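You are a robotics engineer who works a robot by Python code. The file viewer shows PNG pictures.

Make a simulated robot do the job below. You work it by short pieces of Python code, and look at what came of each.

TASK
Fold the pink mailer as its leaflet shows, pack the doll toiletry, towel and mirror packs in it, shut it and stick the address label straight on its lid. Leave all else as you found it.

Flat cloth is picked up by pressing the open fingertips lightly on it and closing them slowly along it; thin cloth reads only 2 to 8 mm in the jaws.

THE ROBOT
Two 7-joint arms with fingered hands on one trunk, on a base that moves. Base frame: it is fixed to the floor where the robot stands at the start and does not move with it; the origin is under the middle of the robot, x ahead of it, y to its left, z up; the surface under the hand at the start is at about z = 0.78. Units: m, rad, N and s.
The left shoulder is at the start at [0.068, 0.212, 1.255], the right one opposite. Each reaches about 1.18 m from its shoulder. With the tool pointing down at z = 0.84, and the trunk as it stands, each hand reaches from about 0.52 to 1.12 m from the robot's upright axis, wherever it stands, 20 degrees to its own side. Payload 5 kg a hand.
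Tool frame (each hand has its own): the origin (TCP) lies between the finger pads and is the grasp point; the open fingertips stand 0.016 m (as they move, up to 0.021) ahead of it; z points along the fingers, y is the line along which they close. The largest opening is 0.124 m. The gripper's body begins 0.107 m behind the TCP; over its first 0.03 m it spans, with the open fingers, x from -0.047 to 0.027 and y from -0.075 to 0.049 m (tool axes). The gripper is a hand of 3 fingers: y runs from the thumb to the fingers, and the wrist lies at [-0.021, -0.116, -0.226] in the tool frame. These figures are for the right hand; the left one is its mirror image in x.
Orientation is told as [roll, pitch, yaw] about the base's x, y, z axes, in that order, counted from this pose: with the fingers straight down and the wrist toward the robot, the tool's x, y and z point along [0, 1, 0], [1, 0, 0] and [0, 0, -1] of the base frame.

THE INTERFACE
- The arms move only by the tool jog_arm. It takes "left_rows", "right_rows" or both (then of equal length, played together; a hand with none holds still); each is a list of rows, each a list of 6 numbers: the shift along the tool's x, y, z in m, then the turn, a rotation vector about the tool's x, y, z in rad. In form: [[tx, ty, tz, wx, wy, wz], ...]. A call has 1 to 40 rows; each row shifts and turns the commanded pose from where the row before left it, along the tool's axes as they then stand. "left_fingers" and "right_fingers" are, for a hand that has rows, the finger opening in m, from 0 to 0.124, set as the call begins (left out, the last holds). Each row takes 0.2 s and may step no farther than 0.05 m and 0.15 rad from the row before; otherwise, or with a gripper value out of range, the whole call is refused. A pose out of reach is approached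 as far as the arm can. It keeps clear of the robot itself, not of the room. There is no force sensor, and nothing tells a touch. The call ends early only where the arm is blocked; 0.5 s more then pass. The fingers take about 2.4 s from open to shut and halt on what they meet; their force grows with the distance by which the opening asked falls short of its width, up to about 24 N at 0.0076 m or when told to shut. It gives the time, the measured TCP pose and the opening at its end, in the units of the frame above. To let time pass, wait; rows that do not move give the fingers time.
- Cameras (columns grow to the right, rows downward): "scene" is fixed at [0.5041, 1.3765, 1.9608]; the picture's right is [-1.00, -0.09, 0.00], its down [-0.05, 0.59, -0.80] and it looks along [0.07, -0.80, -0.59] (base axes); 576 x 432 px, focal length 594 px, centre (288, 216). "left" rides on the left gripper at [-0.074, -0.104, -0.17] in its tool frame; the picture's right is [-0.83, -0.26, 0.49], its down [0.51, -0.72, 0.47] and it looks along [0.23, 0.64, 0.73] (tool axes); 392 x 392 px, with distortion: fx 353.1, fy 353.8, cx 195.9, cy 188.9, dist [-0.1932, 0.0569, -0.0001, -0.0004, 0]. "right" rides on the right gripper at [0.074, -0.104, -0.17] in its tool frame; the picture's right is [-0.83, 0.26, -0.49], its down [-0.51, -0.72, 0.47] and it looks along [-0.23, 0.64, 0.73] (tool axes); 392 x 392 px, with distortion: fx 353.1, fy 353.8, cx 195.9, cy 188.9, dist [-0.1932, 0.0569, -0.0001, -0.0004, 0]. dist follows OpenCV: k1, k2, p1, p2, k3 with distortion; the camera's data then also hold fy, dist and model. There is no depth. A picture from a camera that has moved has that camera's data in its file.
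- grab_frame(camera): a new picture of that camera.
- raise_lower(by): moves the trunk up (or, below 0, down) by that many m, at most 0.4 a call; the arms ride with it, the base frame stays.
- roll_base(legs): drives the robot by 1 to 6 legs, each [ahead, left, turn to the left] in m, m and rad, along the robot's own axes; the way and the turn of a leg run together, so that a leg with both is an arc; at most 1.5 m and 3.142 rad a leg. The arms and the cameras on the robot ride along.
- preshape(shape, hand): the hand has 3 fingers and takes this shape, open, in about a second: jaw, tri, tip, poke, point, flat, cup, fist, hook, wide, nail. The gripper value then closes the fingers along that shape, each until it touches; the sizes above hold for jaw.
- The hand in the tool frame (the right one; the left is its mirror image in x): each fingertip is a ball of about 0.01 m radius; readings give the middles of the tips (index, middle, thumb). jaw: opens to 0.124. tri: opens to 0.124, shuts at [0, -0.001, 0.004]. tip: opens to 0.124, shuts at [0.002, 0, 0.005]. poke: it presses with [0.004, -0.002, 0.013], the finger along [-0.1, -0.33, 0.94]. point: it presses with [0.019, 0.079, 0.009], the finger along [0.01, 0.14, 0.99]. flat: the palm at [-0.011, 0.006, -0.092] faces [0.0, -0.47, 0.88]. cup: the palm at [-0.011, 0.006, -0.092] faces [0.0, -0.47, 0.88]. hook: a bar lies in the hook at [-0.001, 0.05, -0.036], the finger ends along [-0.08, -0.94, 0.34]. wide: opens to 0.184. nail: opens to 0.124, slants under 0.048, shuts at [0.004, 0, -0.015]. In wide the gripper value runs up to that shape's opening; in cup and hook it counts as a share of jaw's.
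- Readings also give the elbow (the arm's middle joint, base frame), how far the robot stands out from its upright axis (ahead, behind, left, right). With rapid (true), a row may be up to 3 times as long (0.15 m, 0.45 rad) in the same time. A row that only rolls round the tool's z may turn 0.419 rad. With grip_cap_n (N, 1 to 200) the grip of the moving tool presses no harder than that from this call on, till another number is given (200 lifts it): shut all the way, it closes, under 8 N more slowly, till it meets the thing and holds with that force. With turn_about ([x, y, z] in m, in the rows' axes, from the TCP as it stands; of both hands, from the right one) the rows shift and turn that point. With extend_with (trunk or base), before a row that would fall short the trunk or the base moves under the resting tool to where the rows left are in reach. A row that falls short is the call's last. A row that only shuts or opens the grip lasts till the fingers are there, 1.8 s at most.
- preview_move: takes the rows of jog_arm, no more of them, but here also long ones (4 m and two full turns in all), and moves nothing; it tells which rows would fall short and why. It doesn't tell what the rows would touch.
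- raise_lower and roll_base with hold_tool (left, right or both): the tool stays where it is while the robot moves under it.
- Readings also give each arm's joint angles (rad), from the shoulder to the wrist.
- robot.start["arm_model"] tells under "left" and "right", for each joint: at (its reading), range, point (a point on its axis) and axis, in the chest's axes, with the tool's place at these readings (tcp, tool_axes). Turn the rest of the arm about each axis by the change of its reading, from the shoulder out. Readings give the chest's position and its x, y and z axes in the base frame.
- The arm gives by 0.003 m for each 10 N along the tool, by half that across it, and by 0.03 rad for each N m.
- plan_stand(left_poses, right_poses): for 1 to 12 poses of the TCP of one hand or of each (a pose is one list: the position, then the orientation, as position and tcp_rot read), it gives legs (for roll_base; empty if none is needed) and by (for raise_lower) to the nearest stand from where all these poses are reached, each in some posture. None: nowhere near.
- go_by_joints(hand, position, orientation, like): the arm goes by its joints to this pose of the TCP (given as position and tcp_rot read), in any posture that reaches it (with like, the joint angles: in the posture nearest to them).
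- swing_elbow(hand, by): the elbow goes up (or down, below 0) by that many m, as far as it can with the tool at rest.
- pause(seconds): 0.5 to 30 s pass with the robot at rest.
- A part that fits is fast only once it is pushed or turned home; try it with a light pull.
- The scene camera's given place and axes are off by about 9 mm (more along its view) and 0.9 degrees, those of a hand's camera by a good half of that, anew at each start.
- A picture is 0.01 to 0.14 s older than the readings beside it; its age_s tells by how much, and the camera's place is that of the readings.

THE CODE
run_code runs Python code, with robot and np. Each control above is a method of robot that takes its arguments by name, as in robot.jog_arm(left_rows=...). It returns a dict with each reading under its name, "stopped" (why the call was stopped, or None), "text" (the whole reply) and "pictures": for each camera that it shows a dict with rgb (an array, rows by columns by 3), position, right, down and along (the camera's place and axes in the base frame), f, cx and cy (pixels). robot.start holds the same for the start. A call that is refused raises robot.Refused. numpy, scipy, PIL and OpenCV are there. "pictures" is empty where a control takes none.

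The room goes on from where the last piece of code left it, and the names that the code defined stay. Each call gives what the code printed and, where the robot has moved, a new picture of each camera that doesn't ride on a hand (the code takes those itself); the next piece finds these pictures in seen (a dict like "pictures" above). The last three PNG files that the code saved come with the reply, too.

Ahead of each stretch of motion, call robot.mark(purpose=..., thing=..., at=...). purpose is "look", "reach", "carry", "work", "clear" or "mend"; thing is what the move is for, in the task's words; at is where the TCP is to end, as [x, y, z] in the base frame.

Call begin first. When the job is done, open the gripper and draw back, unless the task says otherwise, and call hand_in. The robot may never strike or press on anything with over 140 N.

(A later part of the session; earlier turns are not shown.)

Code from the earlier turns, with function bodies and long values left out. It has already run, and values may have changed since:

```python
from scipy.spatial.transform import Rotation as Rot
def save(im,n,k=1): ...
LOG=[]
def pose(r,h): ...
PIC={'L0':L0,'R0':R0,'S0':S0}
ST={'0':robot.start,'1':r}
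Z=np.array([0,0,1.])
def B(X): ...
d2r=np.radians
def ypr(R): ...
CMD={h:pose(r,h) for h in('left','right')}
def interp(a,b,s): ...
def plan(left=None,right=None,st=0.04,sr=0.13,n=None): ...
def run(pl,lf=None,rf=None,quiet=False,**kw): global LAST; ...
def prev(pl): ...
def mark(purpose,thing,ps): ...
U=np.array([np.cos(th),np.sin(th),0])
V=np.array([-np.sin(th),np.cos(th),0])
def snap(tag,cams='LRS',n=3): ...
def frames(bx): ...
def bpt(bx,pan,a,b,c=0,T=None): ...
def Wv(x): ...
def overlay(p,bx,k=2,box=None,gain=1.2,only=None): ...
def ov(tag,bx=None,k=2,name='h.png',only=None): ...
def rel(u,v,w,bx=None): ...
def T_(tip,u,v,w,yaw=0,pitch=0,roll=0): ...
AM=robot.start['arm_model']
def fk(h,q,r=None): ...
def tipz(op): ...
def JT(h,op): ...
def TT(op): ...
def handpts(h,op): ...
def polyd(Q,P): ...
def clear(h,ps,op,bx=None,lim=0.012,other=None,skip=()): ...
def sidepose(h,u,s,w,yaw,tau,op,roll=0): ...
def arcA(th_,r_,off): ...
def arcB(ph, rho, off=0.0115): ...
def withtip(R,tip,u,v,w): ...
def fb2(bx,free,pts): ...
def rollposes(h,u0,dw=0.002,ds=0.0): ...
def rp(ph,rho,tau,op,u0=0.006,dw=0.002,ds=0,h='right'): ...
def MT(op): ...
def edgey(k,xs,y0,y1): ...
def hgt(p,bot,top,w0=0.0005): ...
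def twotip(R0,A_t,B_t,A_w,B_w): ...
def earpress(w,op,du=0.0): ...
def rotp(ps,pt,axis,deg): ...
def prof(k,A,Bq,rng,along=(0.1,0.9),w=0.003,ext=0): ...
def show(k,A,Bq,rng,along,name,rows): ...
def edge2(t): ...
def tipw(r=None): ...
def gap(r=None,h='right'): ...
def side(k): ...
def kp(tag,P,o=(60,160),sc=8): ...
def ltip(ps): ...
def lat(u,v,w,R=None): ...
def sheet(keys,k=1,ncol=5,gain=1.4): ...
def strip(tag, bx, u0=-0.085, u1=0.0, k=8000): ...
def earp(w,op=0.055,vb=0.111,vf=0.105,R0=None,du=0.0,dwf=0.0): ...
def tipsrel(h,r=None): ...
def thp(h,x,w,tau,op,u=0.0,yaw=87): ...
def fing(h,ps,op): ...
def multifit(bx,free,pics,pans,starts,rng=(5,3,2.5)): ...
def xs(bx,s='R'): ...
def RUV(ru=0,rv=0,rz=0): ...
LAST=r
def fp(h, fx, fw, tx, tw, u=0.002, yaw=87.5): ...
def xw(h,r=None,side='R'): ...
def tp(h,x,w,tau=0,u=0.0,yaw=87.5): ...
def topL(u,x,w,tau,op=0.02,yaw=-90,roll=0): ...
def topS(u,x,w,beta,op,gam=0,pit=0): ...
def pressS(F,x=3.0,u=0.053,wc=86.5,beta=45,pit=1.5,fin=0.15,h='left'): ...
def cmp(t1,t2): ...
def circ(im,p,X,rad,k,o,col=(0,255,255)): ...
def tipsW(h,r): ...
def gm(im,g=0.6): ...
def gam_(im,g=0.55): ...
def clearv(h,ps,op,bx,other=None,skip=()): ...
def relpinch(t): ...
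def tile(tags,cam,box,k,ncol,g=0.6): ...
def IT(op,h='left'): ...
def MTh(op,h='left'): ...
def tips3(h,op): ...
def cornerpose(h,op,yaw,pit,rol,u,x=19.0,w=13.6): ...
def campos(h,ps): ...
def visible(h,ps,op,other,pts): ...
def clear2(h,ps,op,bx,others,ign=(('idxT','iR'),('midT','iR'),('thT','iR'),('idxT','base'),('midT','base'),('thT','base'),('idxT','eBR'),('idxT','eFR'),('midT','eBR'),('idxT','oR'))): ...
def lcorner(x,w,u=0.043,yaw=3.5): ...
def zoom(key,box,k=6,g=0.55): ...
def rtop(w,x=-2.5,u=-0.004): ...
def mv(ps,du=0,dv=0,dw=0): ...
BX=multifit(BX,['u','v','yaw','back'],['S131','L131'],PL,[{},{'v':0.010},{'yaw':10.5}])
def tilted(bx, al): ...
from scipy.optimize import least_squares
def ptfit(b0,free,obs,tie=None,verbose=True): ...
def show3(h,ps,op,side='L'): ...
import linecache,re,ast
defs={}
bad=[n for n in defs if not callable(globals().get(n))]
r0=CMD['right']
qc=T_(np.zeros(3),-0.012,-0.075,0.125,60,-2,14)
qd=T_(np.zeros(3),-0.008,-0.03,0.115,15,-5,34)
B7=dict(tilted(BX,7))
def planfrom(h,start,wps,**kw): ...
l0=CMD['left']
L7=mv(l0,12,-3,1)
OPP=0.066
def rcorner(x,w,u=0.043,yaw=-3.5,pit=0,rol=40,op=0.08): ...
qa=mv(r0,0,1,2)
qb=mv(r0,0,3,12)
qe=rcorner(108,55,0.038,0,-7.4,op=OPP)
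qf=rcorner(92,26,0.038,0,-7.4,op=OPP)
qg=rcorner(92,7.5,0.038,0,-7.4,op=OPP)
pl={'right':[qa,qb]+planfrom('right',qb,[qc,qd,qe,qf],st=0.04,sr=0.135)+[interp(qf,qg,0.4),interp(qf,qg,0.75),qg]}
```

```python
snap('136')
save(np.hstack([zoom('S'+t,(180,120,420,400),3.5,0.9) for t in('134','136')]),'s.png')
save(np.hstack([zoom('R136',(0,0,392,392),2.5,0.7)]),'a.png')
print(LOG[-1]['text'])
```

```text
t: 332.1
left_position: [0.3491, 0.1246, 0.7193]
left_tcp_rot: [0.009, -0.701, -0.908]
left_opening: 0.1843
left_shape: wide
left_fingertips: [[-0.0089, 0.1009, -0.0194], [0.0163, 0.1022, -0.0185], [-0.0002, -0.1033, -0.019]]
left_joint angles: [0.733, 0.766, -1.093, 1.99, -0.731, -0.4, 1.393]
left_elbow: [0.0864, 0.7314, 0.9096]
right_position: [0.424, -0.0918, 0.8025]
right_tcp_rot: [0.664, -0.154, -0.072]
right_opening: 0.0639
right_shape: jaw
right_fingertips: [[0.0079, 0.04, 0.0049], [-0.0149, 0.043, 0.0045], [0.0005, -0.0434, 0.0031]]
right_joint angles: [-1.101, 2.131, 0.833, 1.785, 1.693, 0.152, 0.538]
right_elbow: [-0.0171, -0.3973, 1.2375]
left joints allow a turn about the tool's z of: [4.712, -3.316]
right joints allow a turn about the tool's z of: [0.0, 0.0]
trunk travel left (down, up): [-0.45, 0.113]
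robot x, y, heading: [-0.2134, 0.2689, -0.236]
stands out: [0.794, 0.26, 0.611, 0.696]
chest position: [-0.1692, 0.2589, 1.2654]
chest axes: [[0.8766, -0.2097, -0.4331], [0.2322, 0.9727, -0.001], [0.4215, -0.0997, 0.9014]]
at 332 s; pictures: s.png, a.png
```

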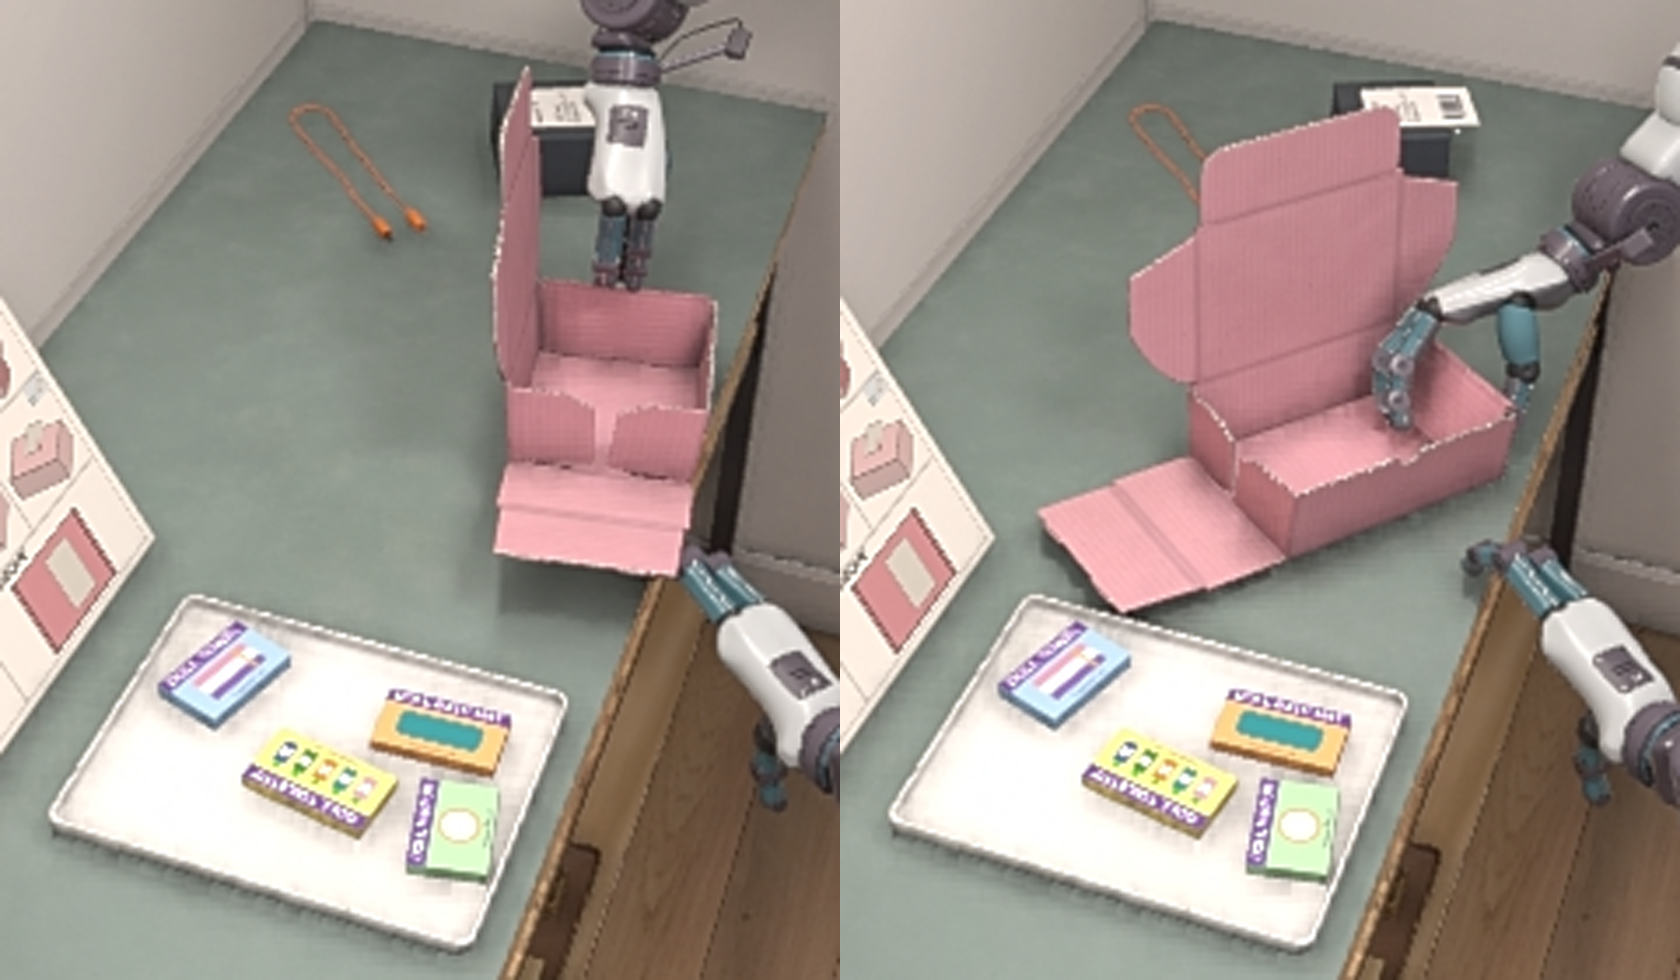

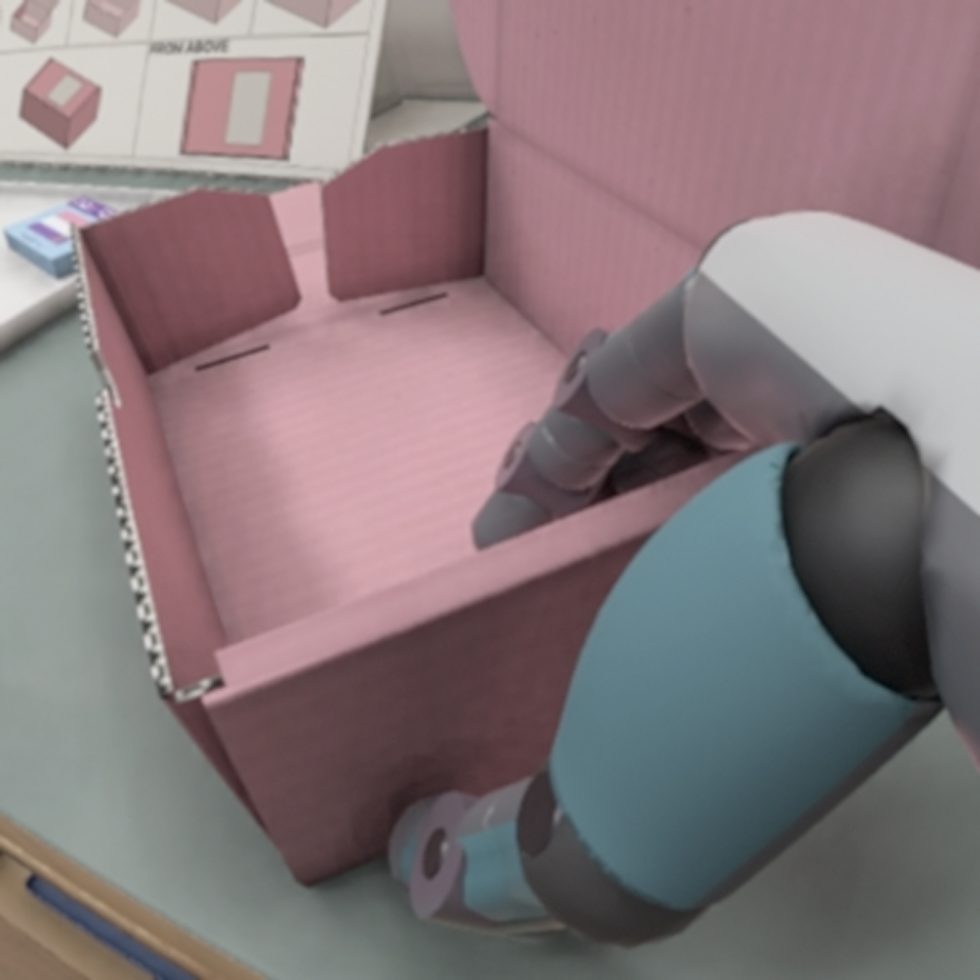

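```python
am=robot.start['arm_model']['right']
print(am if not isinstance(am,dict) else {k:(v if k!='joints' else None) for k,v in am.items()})
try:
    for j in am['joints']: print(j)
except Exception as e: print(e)
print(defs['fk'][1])
S=lambda x,y:(180+(x-840)/3.5,120+y/3.5)
obs=[('S136',1,'front',-0.1495,0.113,*S(1297,490)),('S136',1,'base',-0.076,0.116,*S(1288,557)),('S136',1,'front',-0.1495,-0.113,*S(1513,412)),('S136',1,'back',0.1485,0.113,*S(1191,392)),
     ('S136',1,'iL',-0.0702,0.265,*S(1124,609)),('S136',1,'iL',0.0702,0.265,*S(1038,513)),('S136',1,'wR',0.2683,-0.1685,*S(1456,183)),('S136',1,'wL',0.2683,0.1685,*S(1132,276)),
     ('R136',2.5,'base',-0.04,0.109,233,357),('R136',2.5,'base',0.04,0.109,414,304),('R136',2.5,'oR',-0.0775,-0.1885,207,700),('R136',2.5,'oR',-0.0775,-0.116,307,882),('R136',2.5,'front',-0.1495,0.113,78,228),('R136',2.5,'back',0.1485,0.113,488,120)]
BN=ptfit(dict(BX,u=-0.02,v=0.09,yaw=-45,oL=8),['u','v','yaw','oL','front','back'],obs)
BX=BN
save(overlay(PIC['S136'],BX,4,(220,130,420,330)),'s.png'); ov('136',BX)
print(xw('right'))
```

```text
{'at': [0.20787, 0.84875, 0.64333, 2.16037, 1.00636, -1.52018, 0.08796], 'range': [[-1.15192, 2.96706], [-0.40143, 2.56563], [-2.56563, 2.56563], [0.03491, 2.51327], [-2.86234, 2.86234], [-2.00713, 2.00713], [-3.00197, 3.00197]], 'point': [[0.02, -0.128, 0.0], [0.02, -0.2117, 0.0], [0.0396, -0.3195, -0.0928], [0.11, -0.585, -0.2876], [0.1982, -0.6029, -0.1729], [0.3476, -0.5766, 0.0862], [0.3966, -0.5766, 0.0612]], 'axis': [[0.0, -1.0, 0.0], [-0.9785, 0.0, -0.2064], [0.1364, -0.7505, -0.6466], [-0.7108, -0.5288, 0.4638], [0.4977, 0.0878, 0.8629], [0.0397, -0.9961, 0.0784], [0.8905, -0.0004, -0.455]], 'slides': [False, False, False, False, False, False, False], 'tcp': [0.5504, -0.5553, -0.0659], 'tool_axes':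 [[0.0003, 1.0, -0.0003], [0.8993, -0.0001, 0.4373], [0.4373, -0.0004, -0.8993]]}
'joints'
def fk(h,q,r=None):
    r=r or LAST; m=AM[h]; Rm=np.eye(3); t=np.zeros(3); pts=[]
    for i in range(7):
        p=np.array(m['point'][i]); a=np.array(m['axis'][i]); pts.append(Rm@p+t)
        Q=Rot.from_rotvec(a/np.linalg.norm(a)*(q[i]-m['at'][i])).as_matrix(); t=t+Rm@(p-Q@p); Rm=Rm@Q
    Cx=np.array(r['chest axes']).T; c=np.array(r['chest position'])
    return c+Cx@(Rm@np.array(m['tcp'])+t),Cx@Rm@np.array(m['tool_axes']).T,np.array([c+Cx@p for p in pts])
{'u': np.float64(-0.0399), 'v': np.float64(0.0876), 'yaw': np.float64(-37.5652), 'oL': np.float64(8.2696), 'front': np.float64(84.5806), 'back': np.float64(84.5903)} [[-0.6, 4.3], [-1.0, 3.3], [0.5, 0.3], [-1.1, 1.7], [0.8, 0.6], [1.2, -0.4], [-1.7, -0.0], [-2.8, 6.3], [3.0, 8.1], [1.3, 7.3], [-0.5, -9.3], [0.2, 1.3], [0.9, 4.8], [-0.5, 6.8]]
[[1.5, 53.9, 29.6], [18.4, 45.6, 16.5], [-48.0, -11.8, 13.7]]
at 332 s; pictures: s.png, h.png
```

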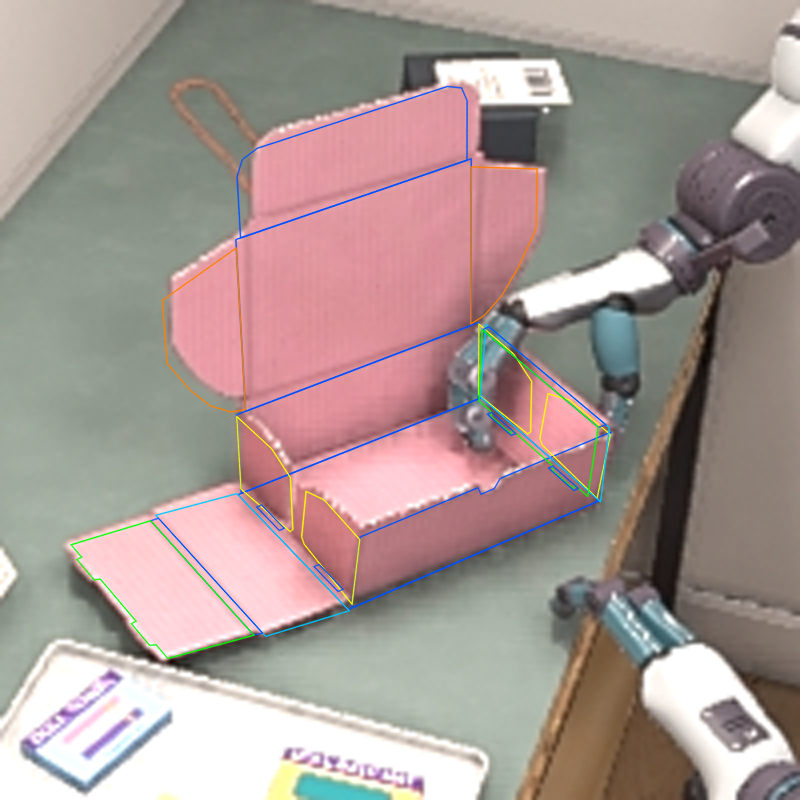

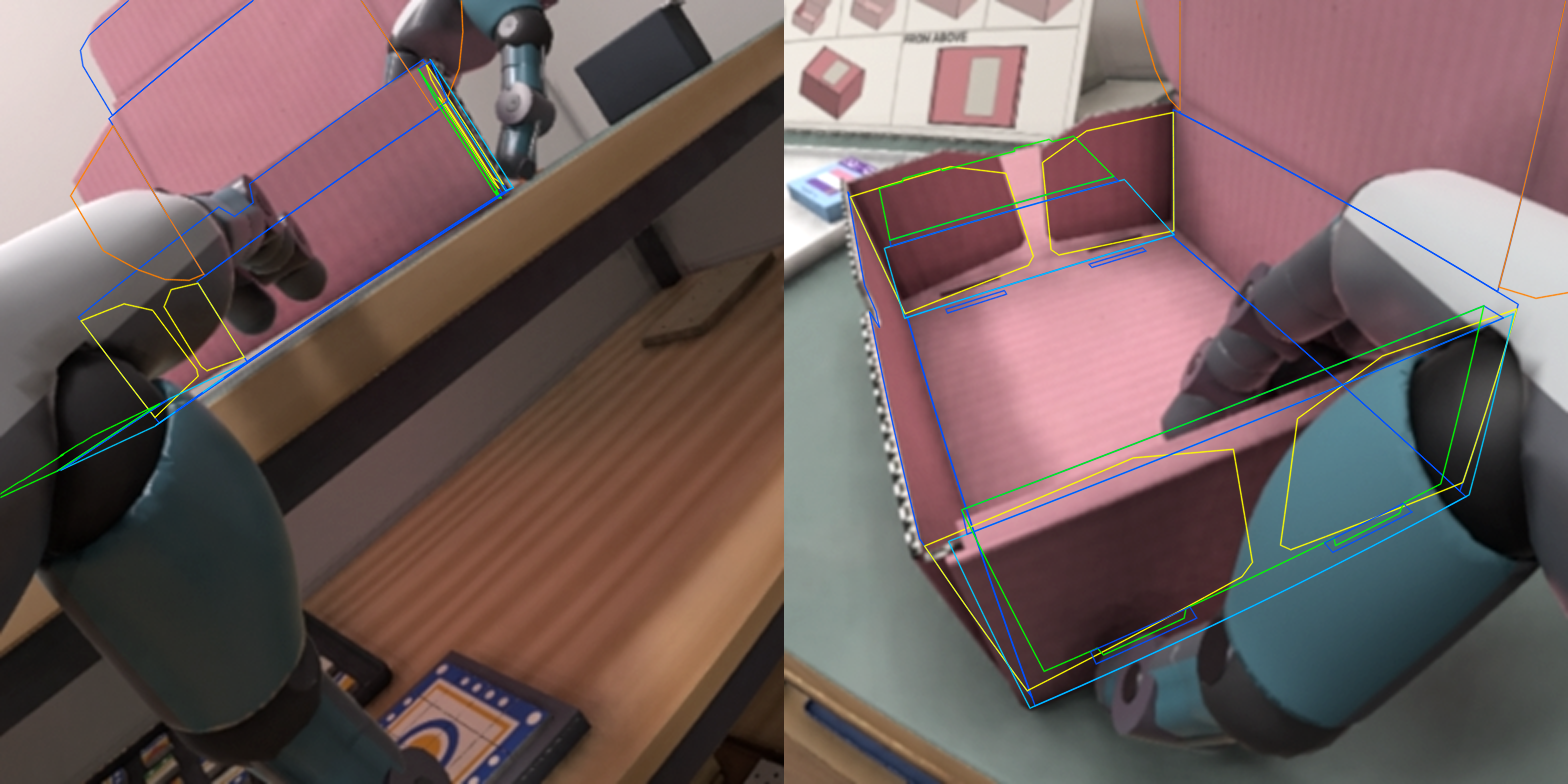

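```python
BN=ptfit(dict(BX,roll=2,pitch=0),['u','v','yaw','oL','front','back','roll','pitch','w'],obs)
BX=BN
save(overlay(PIC['S136'],BX,4,(220,130,420,330)),'s.png'); ov('136',BX)
print(xw('right')); print(clear('right',pose(LAST,'right'),0.064,BX,lim=0.02))
print([bpt(BX,'base',a,b).round(4) for a in(-0.076,0.076) for b in (-0.116,0.116)])
```

```text
{'u': np.float64(-0.0394), 'v': np.float64(0.0889), 'yaw': np.float64(-37.6695), 'oL': np.float64(2.6244), 'front': np.float64(86.4271), 'back': np.float64(83.8259), 'roll': np.float64(2.8023), 'pitch': np.float64(-0.3063), 'w': np.float64(0.0031)} [[-0.1, 1.4], [-1.2, 1.3], [0.6, 0.6], [-0.5, -0.9], [0.1, 0.6], [0.6, -0.6], [0.0, 0.5], [-0.6, 1.9], [0.6, 0.9], [-0.3, -0.1], [0.4, -0.3], [-0.4, 1.8], [-0.0, -3.4], [0.0, -1.2]]
[[2.0, 52.6, 29.6], [19.0, 44.3, 16.5], [-47.3, -13.2, 13.7]]
mid-iR:-7 mid-bR:-7 mid-eBR:-5 mid-oR:-3 thT-table:2 midT-base:3 thT-eFR:4 mid-wR:13 mid-lid:14 mid-back:14
[array([-0.1704,  0.0437, -0.0008]), array([-0.0288,  0.2271,  0.0105]), array([-0.0501, -0.0492, -0.    ]), array([0.0915, 0.1342, 0.0113])]
at 332 s; pictures: s.png, h.png
```

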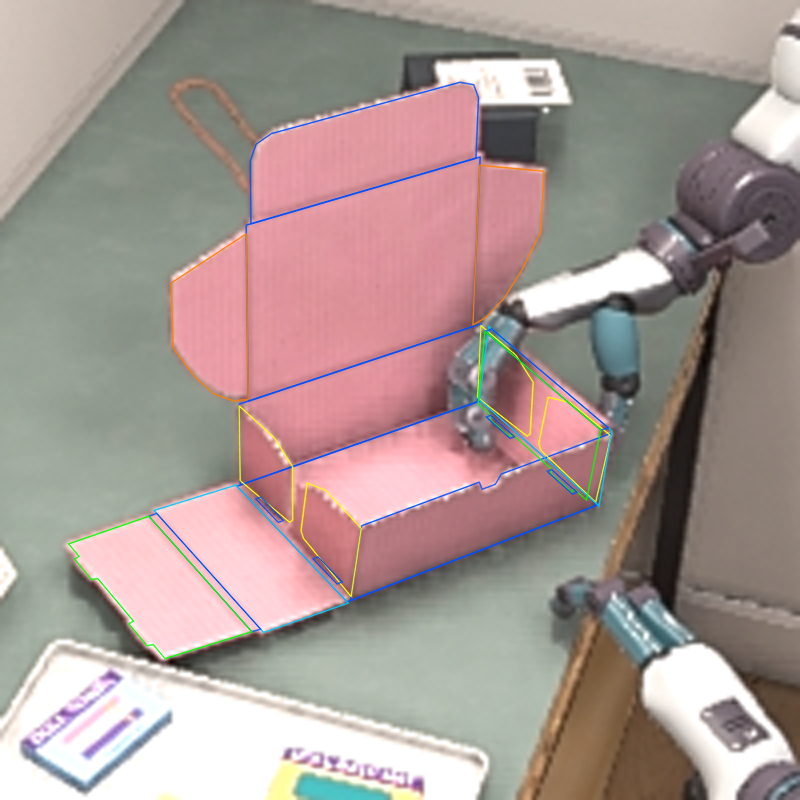

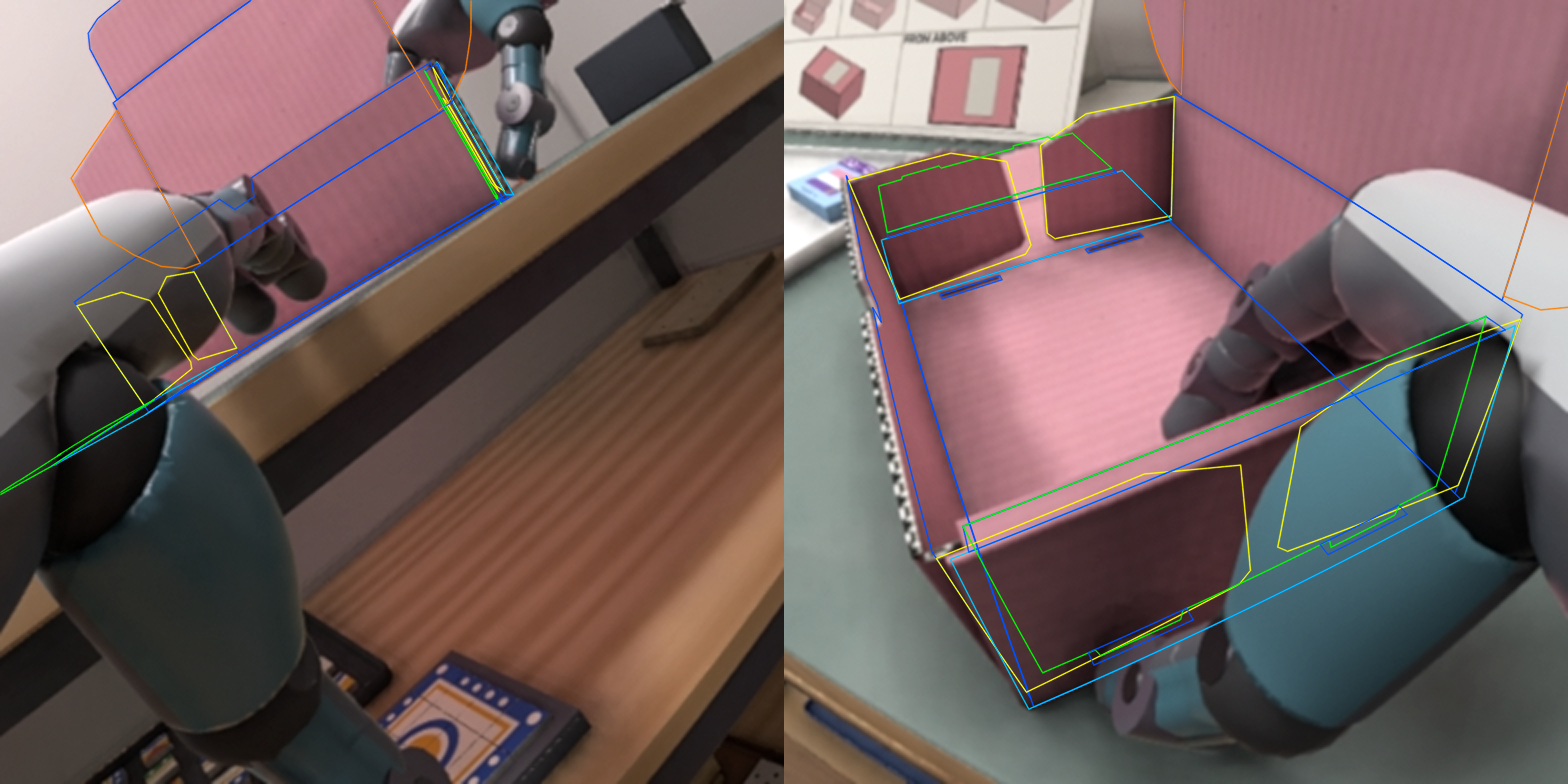

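```python
def jac(h,q,r=None):
    p,R,_=fk(h,q,r); J=np.zeros((6,7))
    for i in range(7):
        dq=np.array(q,float); dq[i]+=1e-5; p2,R2,_=fk(h,dq,r)
        J[:3,i]=(p2-p)/1e-5; J[3:,i]=Rot.from_matrix(R2@R.T).as_rotvec()/1e-5
    return p,R,J
def simik(h,poses,q0=None,p0=None,sub=4,verbose=True):
    q=np.array(q0 if q0 is not None else LAST[h+'_joint angles'],float); rng=np.array(AM[h]['range']); cur=p0 or CMD[h]; out=[]
    pf,Rf,_=fk(h,q); off=cur[0]-pf if p0 is None else np.zeros(3)
    for k,ps in enumerate(poses):
        qa=q.copy()
        for s in range(1,sub+1):
            tg=interp(cur,ps,s/sub)
            for it in range(2):
                p,R,J=jac(h,q); e=np.r_[tg[0]-off-p,Rot.from_matrix(tg[1]@R.T).as_rotvec()]
                m=np.minimum(q-rng[:,0],rng[:,1]-q); Wi=np.diag(np.clip(m/0.25,0.02,1)**2)
                q=q+Wi@J.T@np.linalg.solve(J@Wi@J.T+1e-5*np.eye(6),e)
        cur=ps; pts=fk(h,q)[2]; out.append(q.copy())
        if verbose: print(k,ypr(ps[1]).round(0),q.round(2),'dq',np.abs(q-qa).max().round(2),'elbow',B(pts[3]).round(2),'wrist',B(pts[5]).round(2))
    return out
st=ST['134']; 
_=simik('right',pl['right'],q0=st['right_joint angles'],p0=pose(st,'right'))
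print(LAST['right_joint angles'],B(fk('right',LAST['right_joint angles'])[2][[3,5]]).round(3))
```

```text
0 [100.   0.   0.] [-0.75  2.41  0.49  1.36 -0.2   0.97  1.19] dq 0.01 elbow [-0.39 -0.3   0.58] wrist [-0.05 -0.23  0.31]
1 [100.   0.   0.] [-0.73  2.41  0.49  1.38 -0.2   0.97  1.2 ] dq 0.02 elbow [-0.4  -0.3   0.59] wrist [-0.05 -0.23  0.32]
2 [93. -1.  3.] [-0.71  2.41  0.47  1.4  -0.16  0.94  1.3 ] dq 0.1 elbow [-0.4  -0.3   0.59] wrist [-0.05 -0.22  0.33]
3 [86. -2.  6.] [-0.69  2.41  0.45  1.43 -0.12  0.9   1.4 ] dq 0.1 elbow [-0.4 -0.3  0.6] wrist [-0.06 -0.22  0.33]
4 [80. -2.  9.] [-0.67  2.41  0.43  1.46 -0.07  0.86  1.5 ] dq 0.1 elbow [-0.4  -0.3   0.61] wrist [-0.07 -0.22  0.33]
5 [73. -2. 13.] [-0.65  2.41  0.41  1.5  -0.03  0.81  1.59] dq 0.1 elbow [-0.41 -0.3   0.61] wrist [-0.08 -0.21  0.33]
6 [66. -3. 15.] [-0.64  2.4   0.4   1.53  0.02  0.76  1.67] dq 0.07 elbow [-0.41 -0.31  0.62] wrist [-0.09 -0.21  0.33]
7 [59. -4. 18.] [-0.64  2.37  0.4   1.55  0.08  0.7   1.72] dq 0.06 elbow [-0.42 -0.32  0.61] wrist [-0.1  -0.22  0.32]
8 [53. -5. 21.] [-0.65  2.35  0.4   1.58  0.14  0.64  1.76] dq 0.06 elbow [-0.42 -0.33  0.61] wrist [-0.11 -0.22  0.31]
9 [46. -6. 25.] [-0.65  2.32  0.41  1.62  0.19  0.58  1.81] dq 0.07 elbow [-0.43 -0.34  0.6 ] wrist [-0.12 -0.22  0.3 ]
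10 [39. -6. 28.] [-0.66  2.29  0.42  1.66  0.25  0.5   1.85] dq 0.07 elbow [-0.44 -0.35  0.59] wrist [-0.14 -0.22  0.3 ]
11 [32. -6. 31.] [-0.67  2.25  0.44  1.7   0.3   0.42  1.88] dq 0.08 elbow [-0.45 -0.36  0.59] wrist [-0.16 -0.21  0.29]
12 [25. -5. 34.] [-0.68  2.21  0.48  1.74  0.36  0.33  1.91] dq 0.09 elbow [-0.46 -0.37  0.58] wrist [-0.17 -0.21  0.28]
13 [18. -6. 37.] [-0.83  2.13  0.64  1.78  0.43  0.2   1.84] dq 0.17 elbow [-0.48 -0.39  0.53] wrist [-0.19 -0.2   0.24]
14 [11. -7. 40.] [-1.09  2.04  0.93  1.81  0.5   0.06  1.73] dq 0.29 elbow [-0.5  -0.41  0.46] wrist [-0.22 -0.18  0.21]
15 [10. -7. 40.] [-1.17  2.09  0.95  1.8   1.52  0.08  0.71] dq 1.02 elbow [-0.48 -0.4   0.45] wrist [-0.22 -0.16  0.18]
16 [10. -7. 40.] [-1.17  2.1   0.93  1.79  1.52  0.1   0.71] dq 0.02 elbow [-0.48 -0.39  0.44] wrist [-0.22 -0.16  0.17]
17 [10. -7. 40.] [-1.17  2.11  0.91  1.78  1.52  0.12  0.72] dq 0.02 elbow [-0.48 -0.39  0.44] wrist [-0.22 -0.16  0.16]
18 [10. -7. 40.] [-1.17  2.12  0.9   1.77  1.52  0.13  0.72] dq 0.01 elbow [-0.47 -0.39  0.44] wrist [-0.22 -0.16  0.16]
[-1.101, 2.131, 0.833, 1.785, 1.693, 0.152, 0.538] [[-0.467 -0.387  0.459]
 [-0.222 -0.159  0.169]]
at 332 s; pictures: none, as the robot has not moved
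```

```python
BXN=dict(BX); BF=dict(BX,roll=0,pitch=0,w=0,front=84.4,back=84.4,oL=3)
BX=dict(BF,u=BF['u']-0.0005,v=BF['v']+0.001)
cur=pose(LAST,'right')
PIN0=tp('right',3,64,0,-0.012,86)
E1=T_(TT(0.064),-0.043,-0.138,0.026,60,-6,27); E2=T_(TT(0.064),-0.028,-0.146,0.05,76,-2,11)
ex=plan(right=[E1,E2,PIN0],st=0.016,sr=0.11)['right']
for i,ps in enumerate(ex): print(i,show3('right',ps,0.064,'R'),clear('right',ps,0.064,BX,lim=0.015))
qs=simik('right',ex)
B0=dict(BX)
for yw in(22,30,38):
    BX=dict(BF,u=-0.09,v=0.0,yaw=yw)
    P1=tp('right',3,64,0,-0.012,86); up=tp('right',3,125,0,-0.012,84)
    seq=planfrom('right',PIN0,[P1,up,T_(np.zeros(3),-0.008,-0.03,0.135,15,-5,34),rcorner(108,55,0.038,0,-7.4,op=OPP),rcorner(92,8,0.038,0,-7.4,op=OPP),rcorner(18,16)])
    Q=np.array(simik('right',seq,q0=qs[-1],p0=PIN0,verbose=False)); print(yw,'min q6',Q[:,5].min().round(2),'max dq',np.abs(np.diff(Q,axis=0)).max().round(2),'q1 min',Q[:,0].min().round(2),'q2 max',Q[:,1].max().round(2),Q[-1].round(2))
BX=dict(B0)
```

```text
0 [[-2.0, 52.0, 29.0], [16.0, 41.0, 14.0], [-47.0, -18.0, 14.0]] mid-bR:-8 mid-iR:-8 mid-eBR:-5 mid-oR:-3 midT-base:1 thT-table:3 thT-eFR:10 mid-wR:14
1 [[-5.0, 54.0, 34.0], [13.0, 43.0, 21.0], [-45.0, -20.0, 20.0]] mid-iR:4 mid-bR:4 mid-eBR:7 midT-base:8 thT-oR:9 thT-table:9 thT-eFR:13
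2 [[-9.0, 55.0, 39.0], [11.0, 45.0, 28.0], [-42.0, -22.0, 27.0]] thT-oR:11 midT-base:14 thT-eFR:15
3 [[-11.0, 55.0, 43.0], [10.0, 46.0, 34.0], [-38.0, -25.0, 33.0]] thT-oR:14
4 [[-13.0, 55.0, 48.0], [9.0, 47.0, 40.0], [-34.0, -27.0, 40.0]] 
5 [[-15.0, 54.0, 52.0], [8.0, 48.0, 46.0], [-30.0, -29.0, 46.0]] 
6 [[-17.0, 52.0, 56.0], [7.0, 47.0, 52.0], [-25.0, -32.0, 53.0]] 
7 [[-17.0, 49.0, 60.0], [7.0, 46.0, 58.0], [-20.0, -36.0, 58.0]] 
8 [[-18.0, 45.0, 64.0], [7.0, 44.0, 64.0], [-15.0, -39.0, 65.0]] 
0 [14. -7. 35.] [-1.07  2.14  0.84  1.78  1.3   0.07  0.9 ] dq 0.39 elbow [-0.47 -0.39  0.47] wrist [-0.21 -0.16  0.19]
1 [19. -7. 31.] [-0.96  2.19  0.71  1.79  1.19  0.07  1.  ] dq 0.13 elbow [-0.45 -0.37  0.5 ] wrist [-0.2  -0.15  0.2 ]
2 [23. -6. 26.] [-0.85  2.26  0.59  1.79  1.15  0.08  1.03] dq 0.12 elbow [-0.43 -0.35  0.53] wrist [-0.19 -0.14  0.22]
3 [28. -5. 22.] [-0.77  2.33  0.5   1.8   1.11  0.1   1.04] dq 0.09 elbow [-0.41 -0.33  0.56] wrist [-0.19 -0.13  0.24]
4 [32. -4. 17.] [-0.71  2.4   0.42  1.8   1.08  0.11  1.05] dq 0.07 elbow [-0.4  -0.31  0.59] wrist [-0.18 -0.13  0.25]
5 [36. -3. 13.] [-0.66  2.46  0.36  1.81  1.04  0.11  1.06] dq 0.06 elbow [-0.39 -0.28  0.62] wrist [-0.17 -0.12  0.27]
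6 [40. -2.  9.] [-0.63  2.5   0.33  1.82  0.98  0.1   1.06] dq 0.06 elbow [-0.39 -0.27  0.63] wrist [-0.17 -0.11  0.28]
7 [44. -1.  4.] [-0.6   2.51  0.33  1.84  0.93  0.07  1.03] dq 0.05 elbow [-0.39 -0.27  0.64] wrist [-0.17 -0.1   0.29]
8 [48.  0.  0.] [-0.58  2.53  0.32  1.85  0.87  0.04  1.01] dq 0.05 elbow [-0.39 -0.26  0.65] wrist [-0.18 -0.09  0.3 ]
22 min q6 0.18 max dq 0.23 q1 min -0.84 q2 max 2.56 [-0.79  2.56  0.3   1.76  1.5   0.44  1.12]
30 min q6 0.18 max dq 0.2 q1 min -0.9 q2 max 2.56 [-0.8   2.56  0.3   1.71  1.18  0.49  1.34]
38 min q6 0.17 max dq 0.21 q1 min -0.96 q2 max 2.56 [-0.81  2.56  0.3   1.66  0.91  0.56  1.5 ]
at 332 s; pictures: none, as the robot has not moved
```

```python
def swivel(h,q0,angs,r=None):
    p0,R0,pts=fk(h,q0,r); S_,E_,W_=pts[1],pts[3],pts[5]; ax=(W_-S_)/np.linalg.norm(W_-S_); q=np.array(q0,float); out=[]
    a7=None
    for a in angs:
        Et=S_+Rot.from_rotvec(ax*d2r(a)).as_matrix()@(E_-S_)
        def f(x):
            p,R,P=fk(h,x,r); return np.r_[(p-p0)*10,Rot.from_matrix(R@R0.T).as_rotvec()*1.0,(P[3]-Et)*1.0,(x-q)*1e-2]
        s=least_squares(f,q); q=s.x; p,R,P=fk(h,q,r)
        out.append(q.copy()); print(a,q.round(2),'bend',np.round([q[5]*np.cos(q[4]),q[5]*np.sin(q[4])],3),'elbow',B(P[3]).round(2),'err',np.degrees(Rot.from_matrix(R@R0.T).magnitude()).round(2))
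    return out
print(B(fk('right',LAST['right_joint angles'])[2][1]).round(3))
o=swivel('right',LAST['right_joint angles'],[0,3,6,9,12,15,18,24,32,40,50,60,70,80,90,100])
```

```text
[-0.754 -0.002  0.477]
0 [-1.1   2.13  0.83  1.78  1.69  0.15  0.54] bend [-0.019  0.151] elbow [-0.47 -0.39  0.46] err 0.0
3 [-1.16  2.11  0.92  1.78  1.7   0.11  0.5 ] bend [-0.014  0.109] elbow [-0.48 -0.39  0.45] err 0.0
6 [-1.22  2.08  1.01  1.78  1.74  0.07  0.43] bend [-0.011  0.068] elbow [-0.49 -0.4   0.43] err 0.01
9 [-1.29  2.06  1.1   1.78  1.86  0.03  0.28] bend [-0.008  0.028] elbow [-0.5  -0.4   0.42] err 0.08
12 [-1.37  2.05  1.21  1.78  1.51 -0.02  0.6 ] bend [-0.001 -0.018] elbow [-0.51 -0.41  0.4 ] err 0.33
15 [-1.45  2.04  1.31  1.78  1.39 -0.06  0.68] bend [-0.01  -0.058] elbow [-0.51 -0.41  0.39] err 0.03
18 [-1.54  2.03  1.43  1.79  1.43 -0.1   0.61] bend [-0.014 -0.1  ] elbow [-0.52 -0.41  0.37] err 0.01
24 [-1.72  2.03  1.65  1.79  1.45 -0.18  0.53] bend [-0.023 -0.183] elbow [-0.54 -0.41  0.34] err 0.0
32 [-1.94  2.05  1.95  1.78  1.43 -0.3   0.47] bend [-0.042 -0.293] elbow [-0.56 -0.41  0.3 ] err 0.0
40 [-2.13  2.1   2.21  1.78  1.39 -0.41  0.42] bend [-0.072 -0.401] elbow [-0.58 -0.4   0.26] err 0.0
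50 [-2.3   2.19  2.47  1.78  1.34 -0.54  0.36] bend [-0.122 -0.531] elbow [-0.61 -0.37  0.21] err 0.0
60 [-2.42  2.3   2.67  1.78  1.29 -0.68  0.3 ] bend [-0.188 -0.655] elbow [-0.62 -0.34  0.17] err 0.0
70 [-2.49  2.42  2.84  1.78  1.23 -0.82  0.23] bend [-0.27  -0.769] elbow [-0.64 -0.31  0.12] err 0.0
80 [-2.52  2.55  2.98  1.78  1.17 -0.95  0.17] bend [-0.367 -0.872] elbow [-0.65 -0.26  0.09] err 0.0
90 [-2.54  2.68  3.1   1.78  1.11 -1.07  0.1 ] bend [-0.482 -0.96 ] elbow [-0.65 -0.21  0.06] err 0.0
100 [-2.54  2.81  3.21  1.78  1.03 -1.2   0.02] bend [-0.613 -1.029] elbow [-0.64 -0.16  0.04] err 0.0
at 332 s; pictures: none, as the robot has not moved
```

```python
BX=dict(B0)
OPG=0.04
def toppinch(x=3.2,w=64,u=-0.012,yaw=86,tau=20,rol=8): return T_(np.array([0,0,0.004]),u,-(0.116-x/1000),w/1000,yaw,-tau,rol)
PIN0=toppinch()
E1=T_(TT(0.064),-0.043,-0.136,0.024,56,-14,34); E2=T_(TT(0.05),-0.028,-0.136,0.045,74,-19,19)
ex=plan(right=[E1,E2,PIN0],st=0.016,sr=0.11)['right']
for i,ps in enumerate(ex):
    op=max(OPG,0.064-0.008*(i+1)); print(i,show3('right',ps,op,'R'),clear('right',ps,op,BX,lim=0.015))
qs=simik('right',ex)
def carrypose(ps,b0,b1):
    R0_,t0_=frames(b0)['base']; R1_,t1_=frames(b1)['base']; M=np.stack([U,V,Z],1); Q=M@R1_@R0_.T@M.T
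    return (Wv(t1_)+Q@(ps[0]-Wv(t0_)),Q@ps[1])
def boxat(bx,pin_uv,yaw):
    b=dict(bx,yaw=yaw,u=0,v=0); o=rel(-0.012,-0.113,0,b); return dict(b,u=pin_uv[0]-o[0],v=pin_uv[1]-o[1])
BG=dict(BX,u=-0.095,v=0.005,yaw=30); pg=rel(-0.012,-0.113,0,BG)[:2]; p0_=rel(-0.012,-0.113,0)[:2]; print(p0_,pg)
N=12; bs=[]
for k in range(1,N+1):
    s=k/N; sy=s*s*(3-2*s)*0.6+0.4*s; sp=min(1,s*2.0); sp=sp*sp*(3-2*sp); su=s
    bs.append(boxat(BX,(p0_[0]+(pg[0]-p0_[0])*su,p0_[1]+(pg[1]-p0_[1])*sp),BX['yaw']+(30-BX['yaw'])*sy))
cps=[carrypose(PIN0,BX,b) for b in bs]
for b in bs: print(round(b['yaw']),'far corners',bpt(b,'iL',-0.07,0.268).round(3),bpt(b,'iL',0.07,0.268).round(3),'centre',round(b['u'],3),round(b['v'],3))
q2=simik('right',cps,q0=qs[-1],p0=PIN0)
```

```text
0 [[-3.0, 48.0, 35.0], [14.0, 38.0, 20.0], [-43.0, -15.0, 16.0]] mid-bR:-9 mid-iR:-9 mid-eBR:-6 mid-oR:-3 thT-table:5 midT-base:7 thT-eFR:7 mid-wR:15
1 [[-9.0, 45.0, 46.0], [10.0, 36.0, 32.0], [-39.0, -13.0, 26.0]] thT-oR:2 mid-bR:3 mid-iR:3 mid-eBR:5 thT-eFR:6 thT-table:15
2 [[-13.0, 42.0, 52.0], [7.0, 34.0, 40.0], [-34.0, -12.0, 32.0]] thT-oR:1 thT-eFR:4 thT-iR:8 mid-bR:9 mid-eBR:12
3 [[-16.0, 42.0, 58.0], [6.0, 35.0, 48.0], [-31.0, -13.0, 37.0]] thT-oR:2 thT-eFR:6 thT-iR:9
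4 [[-18.0, 41.0, 64.0], [5.0, 37.0, 55.0], [-29.0, -15.0, 43.0]] thT-oR:3 thT-eFR:7 thT-iR:10
5 [[-20.0, 40.0, 69.0], [4.0, 36.0, 62.0], [-25.0, -17.0, 48.0]] thT-oR:6 thT-eFR:10 thT-iR:13
6 [[-19.0, 36.0, 72.0], [5.0, 34.0, 67.0], [-19.0, -21.0, 51.0]] thT-oR:10 thT-eFR:14
7 [[-19.0, 32.0, 75.0], [6.0, 31.0, 72.0], [-14.0, -26.0, 54.0]] midT-iR:13 midT-bR:13 thT-oR:14
0 [ 14. -11.  37.] [-1.1   2.12  0.85  1.78  1.37  0.15  0.81] dq 0.33 elbow [-0.47 -0.39  0.46] wrist [-0.22 -0.16  0.18]
1 [ 18. -14.  34.] [-1.08  2.11  0.85  1.79  1.21  0.15  0.87] dq 0.15 elbow [-0.48 -0.39  0.47] wrist [-0.22 -0.17  0.19]
2 [ 23. -16.  30.] [-1.03  2.12  0.81  1.79  1.09  0.16  0.92] dq 0.13 elbow [-0.47 -0.39  0.48] wrist [-0.21 -0.17  0.2 ]
3 [ 28. -17.  26.] [-0.98  2.13  0.76  1.8   1.    0.18  0.94] dq 0.08 elbow [-0.47 -0.39  0.49] wrist [-0.21 -0.17  0.21]
4 [ 33. -18.  22.] [-0.93  2.15  0.71  1.8   0.94  0.19  0.93] dq 0.06 elbow [-0.46 -0.38  0.51] wrist [-0.2  -0.16  0.22]
5 [ 38. -19.  17.] [-0.88  2.17  0.67  1.81  0.89  0.2   0.91] dq 0.05 elbow [-0.46 -0.38  0.52] wrist [-0.2  -0.16  0.23]
6 [ 43. -20.  13.] [-0.85  2.18  0.64  1.81  0.83  0.21  0.88] dq 0.05 elbow [-0.46 -0.38  0.53] wrist [-0.2  -0.16  0.24]
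7 [ 48. -20.   8.] [-0.82  2.19  0.61  1.81  0.78  0.22  0.85] dq 0.05 elbow [-0.46 -0.37  0.54] wrist [-0.2  -0.17  0.24]
[-0.1185  0.0078] [-0.0489 -0.0989]
-35 far corners [0.056 0.346 0.01 ] [0.171 0.267 0.01 ] centre -0.039 0.086
-30 far corners [0.034 0.339 0.01 ] [0.155 0.268 0.01 ] centre -0.04 0.072
-25 far corners [0.004 0.325 0.01 ] [0.132 0.267 0.01 ] centre -0.043 0.052
-18 far corners [-0.032  0.309  0.01 ] [0.101 0.265 0.01 ] centre -0.049 0.032
-11 far corners [-0.073  0.294  0.01 ] [0.064 0.267 0.01 ] centre -0.056 0.018
-4 far corners [-0.116  0.285  0.01 ] [0.024 0.276 0.01 ] centre -0.064 0.013
3 far corners [-0.159  0.278  0.01 ] [-0.019  0.286  0.01 ] centre -0.073 0.015
10 far corners [-0.198  0.265  0.01 ] [-0.061  0.29   0.01 ] centre -0.081 0.014
17 far corners [-0.232  0.249  0.01 ] [-0.098  0.289  0.01 ] centre -0.088 0.013
22 far corners [-0.26   0.231  0.01 ] [-0.13   0.284  0.01 ] centre -0.093 0.01
27 far corners [-0.279  0.214  0.01 ] [-0.154  0.278  0.01 ] centre -0.095 0.007
30 far corners [-0.29   0.202  0.01 ] [-0.168  0.272  0.01 ] centre -0.095 0.005
0 [ 51. -20.   8.] [-0.8   2.23  0.54  1.76  0.75  0.32  0.88] dq 0.09 elbow [-0.44 -0.36  0.55] wrist [-0.19 -0.18  0.24]
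1 [ 56. -20.   8.] [-0.77  2.28  0.45  1.69  0.68  0.46  0.93] dq 0.15 elbow [-0.43 -0.35  0.56] wrist [-0.17 -0.2   0.24]
2 [ 61. -20.   8.] [-0.76  2.33  0.39  1.59  0.61  0.63  0.98] dq 0.17 elbow [-0.42 -0.33  0.57] wrist [-0.14 -0.23  0.24]
3 [ 68. -20.   8.] [-0.77  2.36  0.35  1.47  0.54  0.8   1.01] dq 0.17 elbow [-0.41 -0.32  0.57] wrist [-0.12 -0.26  0.24]
4 [ 75. -20.   8.] [-0.81  2.4   0.34  1.35  0.47  0.96  1.02] dq 0.17 elbow [-0.39 -0.31  0.56] wrist [-0.09 -0.28  0.24]
5 [ 82. -20.   8.] [-0.86  2.44  0.36  1.23  0.4   1.11  1.01] dq 0.14 elbow [-0.38 -0.29  0.54] wrist [-0.06 -0.29  0.24]
6 [ 89. -20.   8.] [-0.92  2.48  0.4   1.13  0.33  1.24  1.01] dq 0.13 elbow [-0.36 -0.27  0.52] wrist [-0.03 -0.28  0.24]
7 [ 96. -20.   8.] [-0.98  2.51  0.47  1.01  0.23  1.36  1.01] dq 0.12 elbow [-0.35 -0.26  0.5 ] wrist [ 0.   -0.28  0.24]
8 [103. -20.   8.] [-1.04  2.53  0.58  0.9   0.12  1.47  1.02] dq 0.12 elbow [-0.34 -0.25  0.48] wrist [ 0.03 -0.27  0.24]
9 [108. -20.   8.] [-1.12  2.55  0.72  0.8  -0.02  1.58  1.03] dq 0.14 elbow [-0.34 -0.24  0.45] wrist [ 0.05 -0.26  0.24]
10 [113. -20.   8.] [-1.17  2.59  0.8   0.69 -0.1   1.68  1.02] dq 0.1 elbow [-0.33 -0.22  0.43] wrist [ 0.07 -0.25  0.24]
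11 [116. -20.   8.] [-1.21  2.63  0.83  0.6  -0.14  1.76  0.99] dq 0.1 elbow [-0.32 -0.2   0.42] wrist [ 0.08 -0.24  0.24]
at 332 s; pictures: none, as the robot has not moved
```

```python
PIN0=toppinch(w=62,tau=20,rol=6)
E1=T_(TT(0.06),-0.043,-0.137,0.026,56,-13,33); E2=T_(TT(0.048),-0.028,-0.136,0.046,74,-19,18)
ex=plan(right=[E1,E2,PIN0],st=0.016,sr=0.11)['right']
for i,ps in enumerate(ex):
    op=max(0.036,0.064-0.008*(i+1)); print(i,show3('right',ps,op,'R'),clear('right',ps,op,BX,lim=0.012))
qs=simik('right',ex,verbose=False); print(np.array(qs)[:,5].round(2))
BG=dict(B0,u=-0.115,v=0.015,yaw=20,oL=2)
BX=dict(BG)
LW=sidepose('left',-0.05,0.072,-0.05,47,38,0.184); print(tipsW('left',LW,0.184) if False else B(LW[0]+tips3('left',0.184)@LW[1].T).round(3),clear('left',LW,0.184,BG,lim=0.03))
BX=dict(B0)
l0=CMD['left']; LM=(l0[0]-0.04*U+0.004*V-0.002*Z,l0[1])
lp=plan(left=[LM,LW],n=len(ex))['left']
for i,ps in enumerate(lp): print(i,B(ps[0]+tips3('left',0.184)@ps[1].T).round(3).tolist(),clear('left',ps,0.184,BX,lim=0.02))
pl={'right':ex,'left':lp}; prev(pl)
```

```text
0 [[-4.0, 47.0, 35.0], [13.0, 37.0, 21.0], [-44.0, -16.0, 17.0]] mid-bR:-8 mid-iR:-8 mid-eBR:-6 mid-oR:-3 thT-table:6 midT-base:7 thT-eFR:8
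1 [[-10.0, 43.0, 47.0], [9.0, 34.0, 33.0], [-40.0, -16.0, 27.0]] mid-bR:2 mid-iR:2 mid-eBR:5 thT-oR:5 thT-eFR:9
2 [[-14.0, 40.0, 52.0], [7.0, 32.0, 41.0], [-35.0, -14.0, 33.0]] thT-oR:3 thT-eFR:7 mid-iR:9 mid-bR:9 mid-eBR:11
3 [[-17.0, 39.0, 58.0], [5.0, 32.0, 48.0], [-31.0, -13.0, 39.0]] thT-oR:2 thT-eFR:6 thT-iR:9
4 [[-19.0, 39.0, 64.0], [4.0, 34.0, 56.0], [-28.0, -14.0, 45.0]] thT-oR:3 thT-eFR:7 thT-iR:10
5 [[-20.0, 37.0, 69.0], [4.0, 33.0, 62.0], [-24.0, -16.0, 49.0]] thT-oR:5 thT-eFR:9 thT-iR:12
6 [[-20.0, 33.0, 70.0], [5.0, 31.0, 66.0], [-19.0, -20.0, 51.0]] thT-oR:9
7 [[-19.0, 30.0, 72.0], [6.0, 29.0, 69.0], [-14.0, -24.0, 53.0]] midT-iR:11 midT-bR:11
[0.13 0.12 0.13 0.15 0.17 0.18 0.17 0.17]
[[-0.232  0.163 -0.05 ]
 [-0.221  0.185 -0.05 ]
 [-0.372  0.244 -0.175]] midT-table:12 mid-iL:18 idx-bL:24 idx-oL:25
0 [[-0.204, 0.168, 0.018], [-0.189, 0.188, 0.018], [-0.324, 0.27, -0.112]] midT-table:7
1 [[-0.218, 0.169, 0.018], [-0.203, 0.189, 0.018], [-0.338, 0.271, -0.113]] midT-table:7
2 [[-0.231, 0.17, 0.017], [-0.216, 0.19, 0.017], [-0.351, 0.273, -0.114]] midT-table:13
3 [[-0.231, 0.169, 0.004], [-0.217, 0.189, 0.004], [-0.355, 0.267, -0.126]] midT-table:8
4 [[-0.231, 0.167, -0.01], [-0.218, 0.188, -0.01], [-0.36, 0.262, -0.138]] midT-table:9
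5 [[-0.232, 0.166, -0.023], [-0.219, 0.187, -0.023], [-0.364, 0.256, -0.15]] midT-table:10
6 [[-0.232, 0.164, -0.037], [-0.22, 0.186, -0.037], [-0.368, 0.25, -0.163]] midT-table:11
7 [[-0.232, 0.163, -0.05], [-0.221, 0.185, -0.05], [-0.372, 0.244, -0.175]] midT-table:12
every row is in reach
left fingertips at the last pose, as now bent (base frame): [[0.342, 0.076, 0.729], [0.36, 0.094, 0.73], [0.228, 0.19, 0.603]]
right fingertips at the last pose, as now bent (base frame): [[0.442, -0.075, 0.856], [0.457, -0.092, 0.856], [0.381, -0.124, 0.828]]
at 332 s; pictures: scene
```

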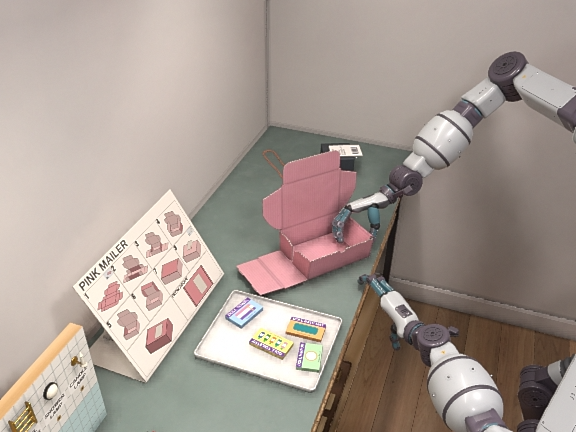

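```python
ex=plan(right=[E1,E2,PIN0],n=9)['right']
LM=(l0[0]-0.046*U+0.004*V-0.002*Z,l0[1]); LW=(LW[0]-0.003*U,LW[1])
lp=plan(left=[LM,LW],n=9)['left']
pl={'right':ex,'left':lp}
mark('mend','pink mailer, turned out of place',PIN0)
run(pl,rf=0.036)
snap('137'); print(xw('right'))
save(overlay(PIC['S137'],BX,4,(220,130,420,330)),'s.png'); ov('137',BX)
```

```text
t 335.2 stopped None
right [-0.1194  0.0065  0.0658] [ 48.4 -19.9   5.8] err mm [-0.4 -0.2  0.1] deg 0.2 open 0.0222 elbow [-0.44 -0.36  0.56] q [-0.77, 2.236, 0.501, 1.843, 1.216, 0.253, 0.424]
   tips [[-0.1123, 0.0267, 0.0681], [-0.0945, 0.0118, 0.0675], [-0.1336, -0.0085, 0.0544]]
left [-0.2947  0.2009 -0.1299] [-26.8 -38.4   0.1] err mm [-2.5 -1.2 -2.3] deg 0.5 open 0.1843 elbow [-0.73  0.68  0.08] q [0.504, 0.644, -1.025, 1.946, -0.965, -0.557, 1.456]
   tips [[-0.2389, 0.1628, -0.052], [-0.2261, 0.1845, -0.0519], [-0.3775, 0.2425, -0.1792]]
EXTRA ["left joints allow a turn about the tool's z of: [1.92, -1.571]", "right joints allow a turn about the tool's z of: [0.0, -6.283]"]
[[-18.6, 21.7, 68.1], [4.5, 20.8, 67.5], [-14.0, -19.1, 54.4]]
at 335 s; pictures: scene, s.png, h.png
```

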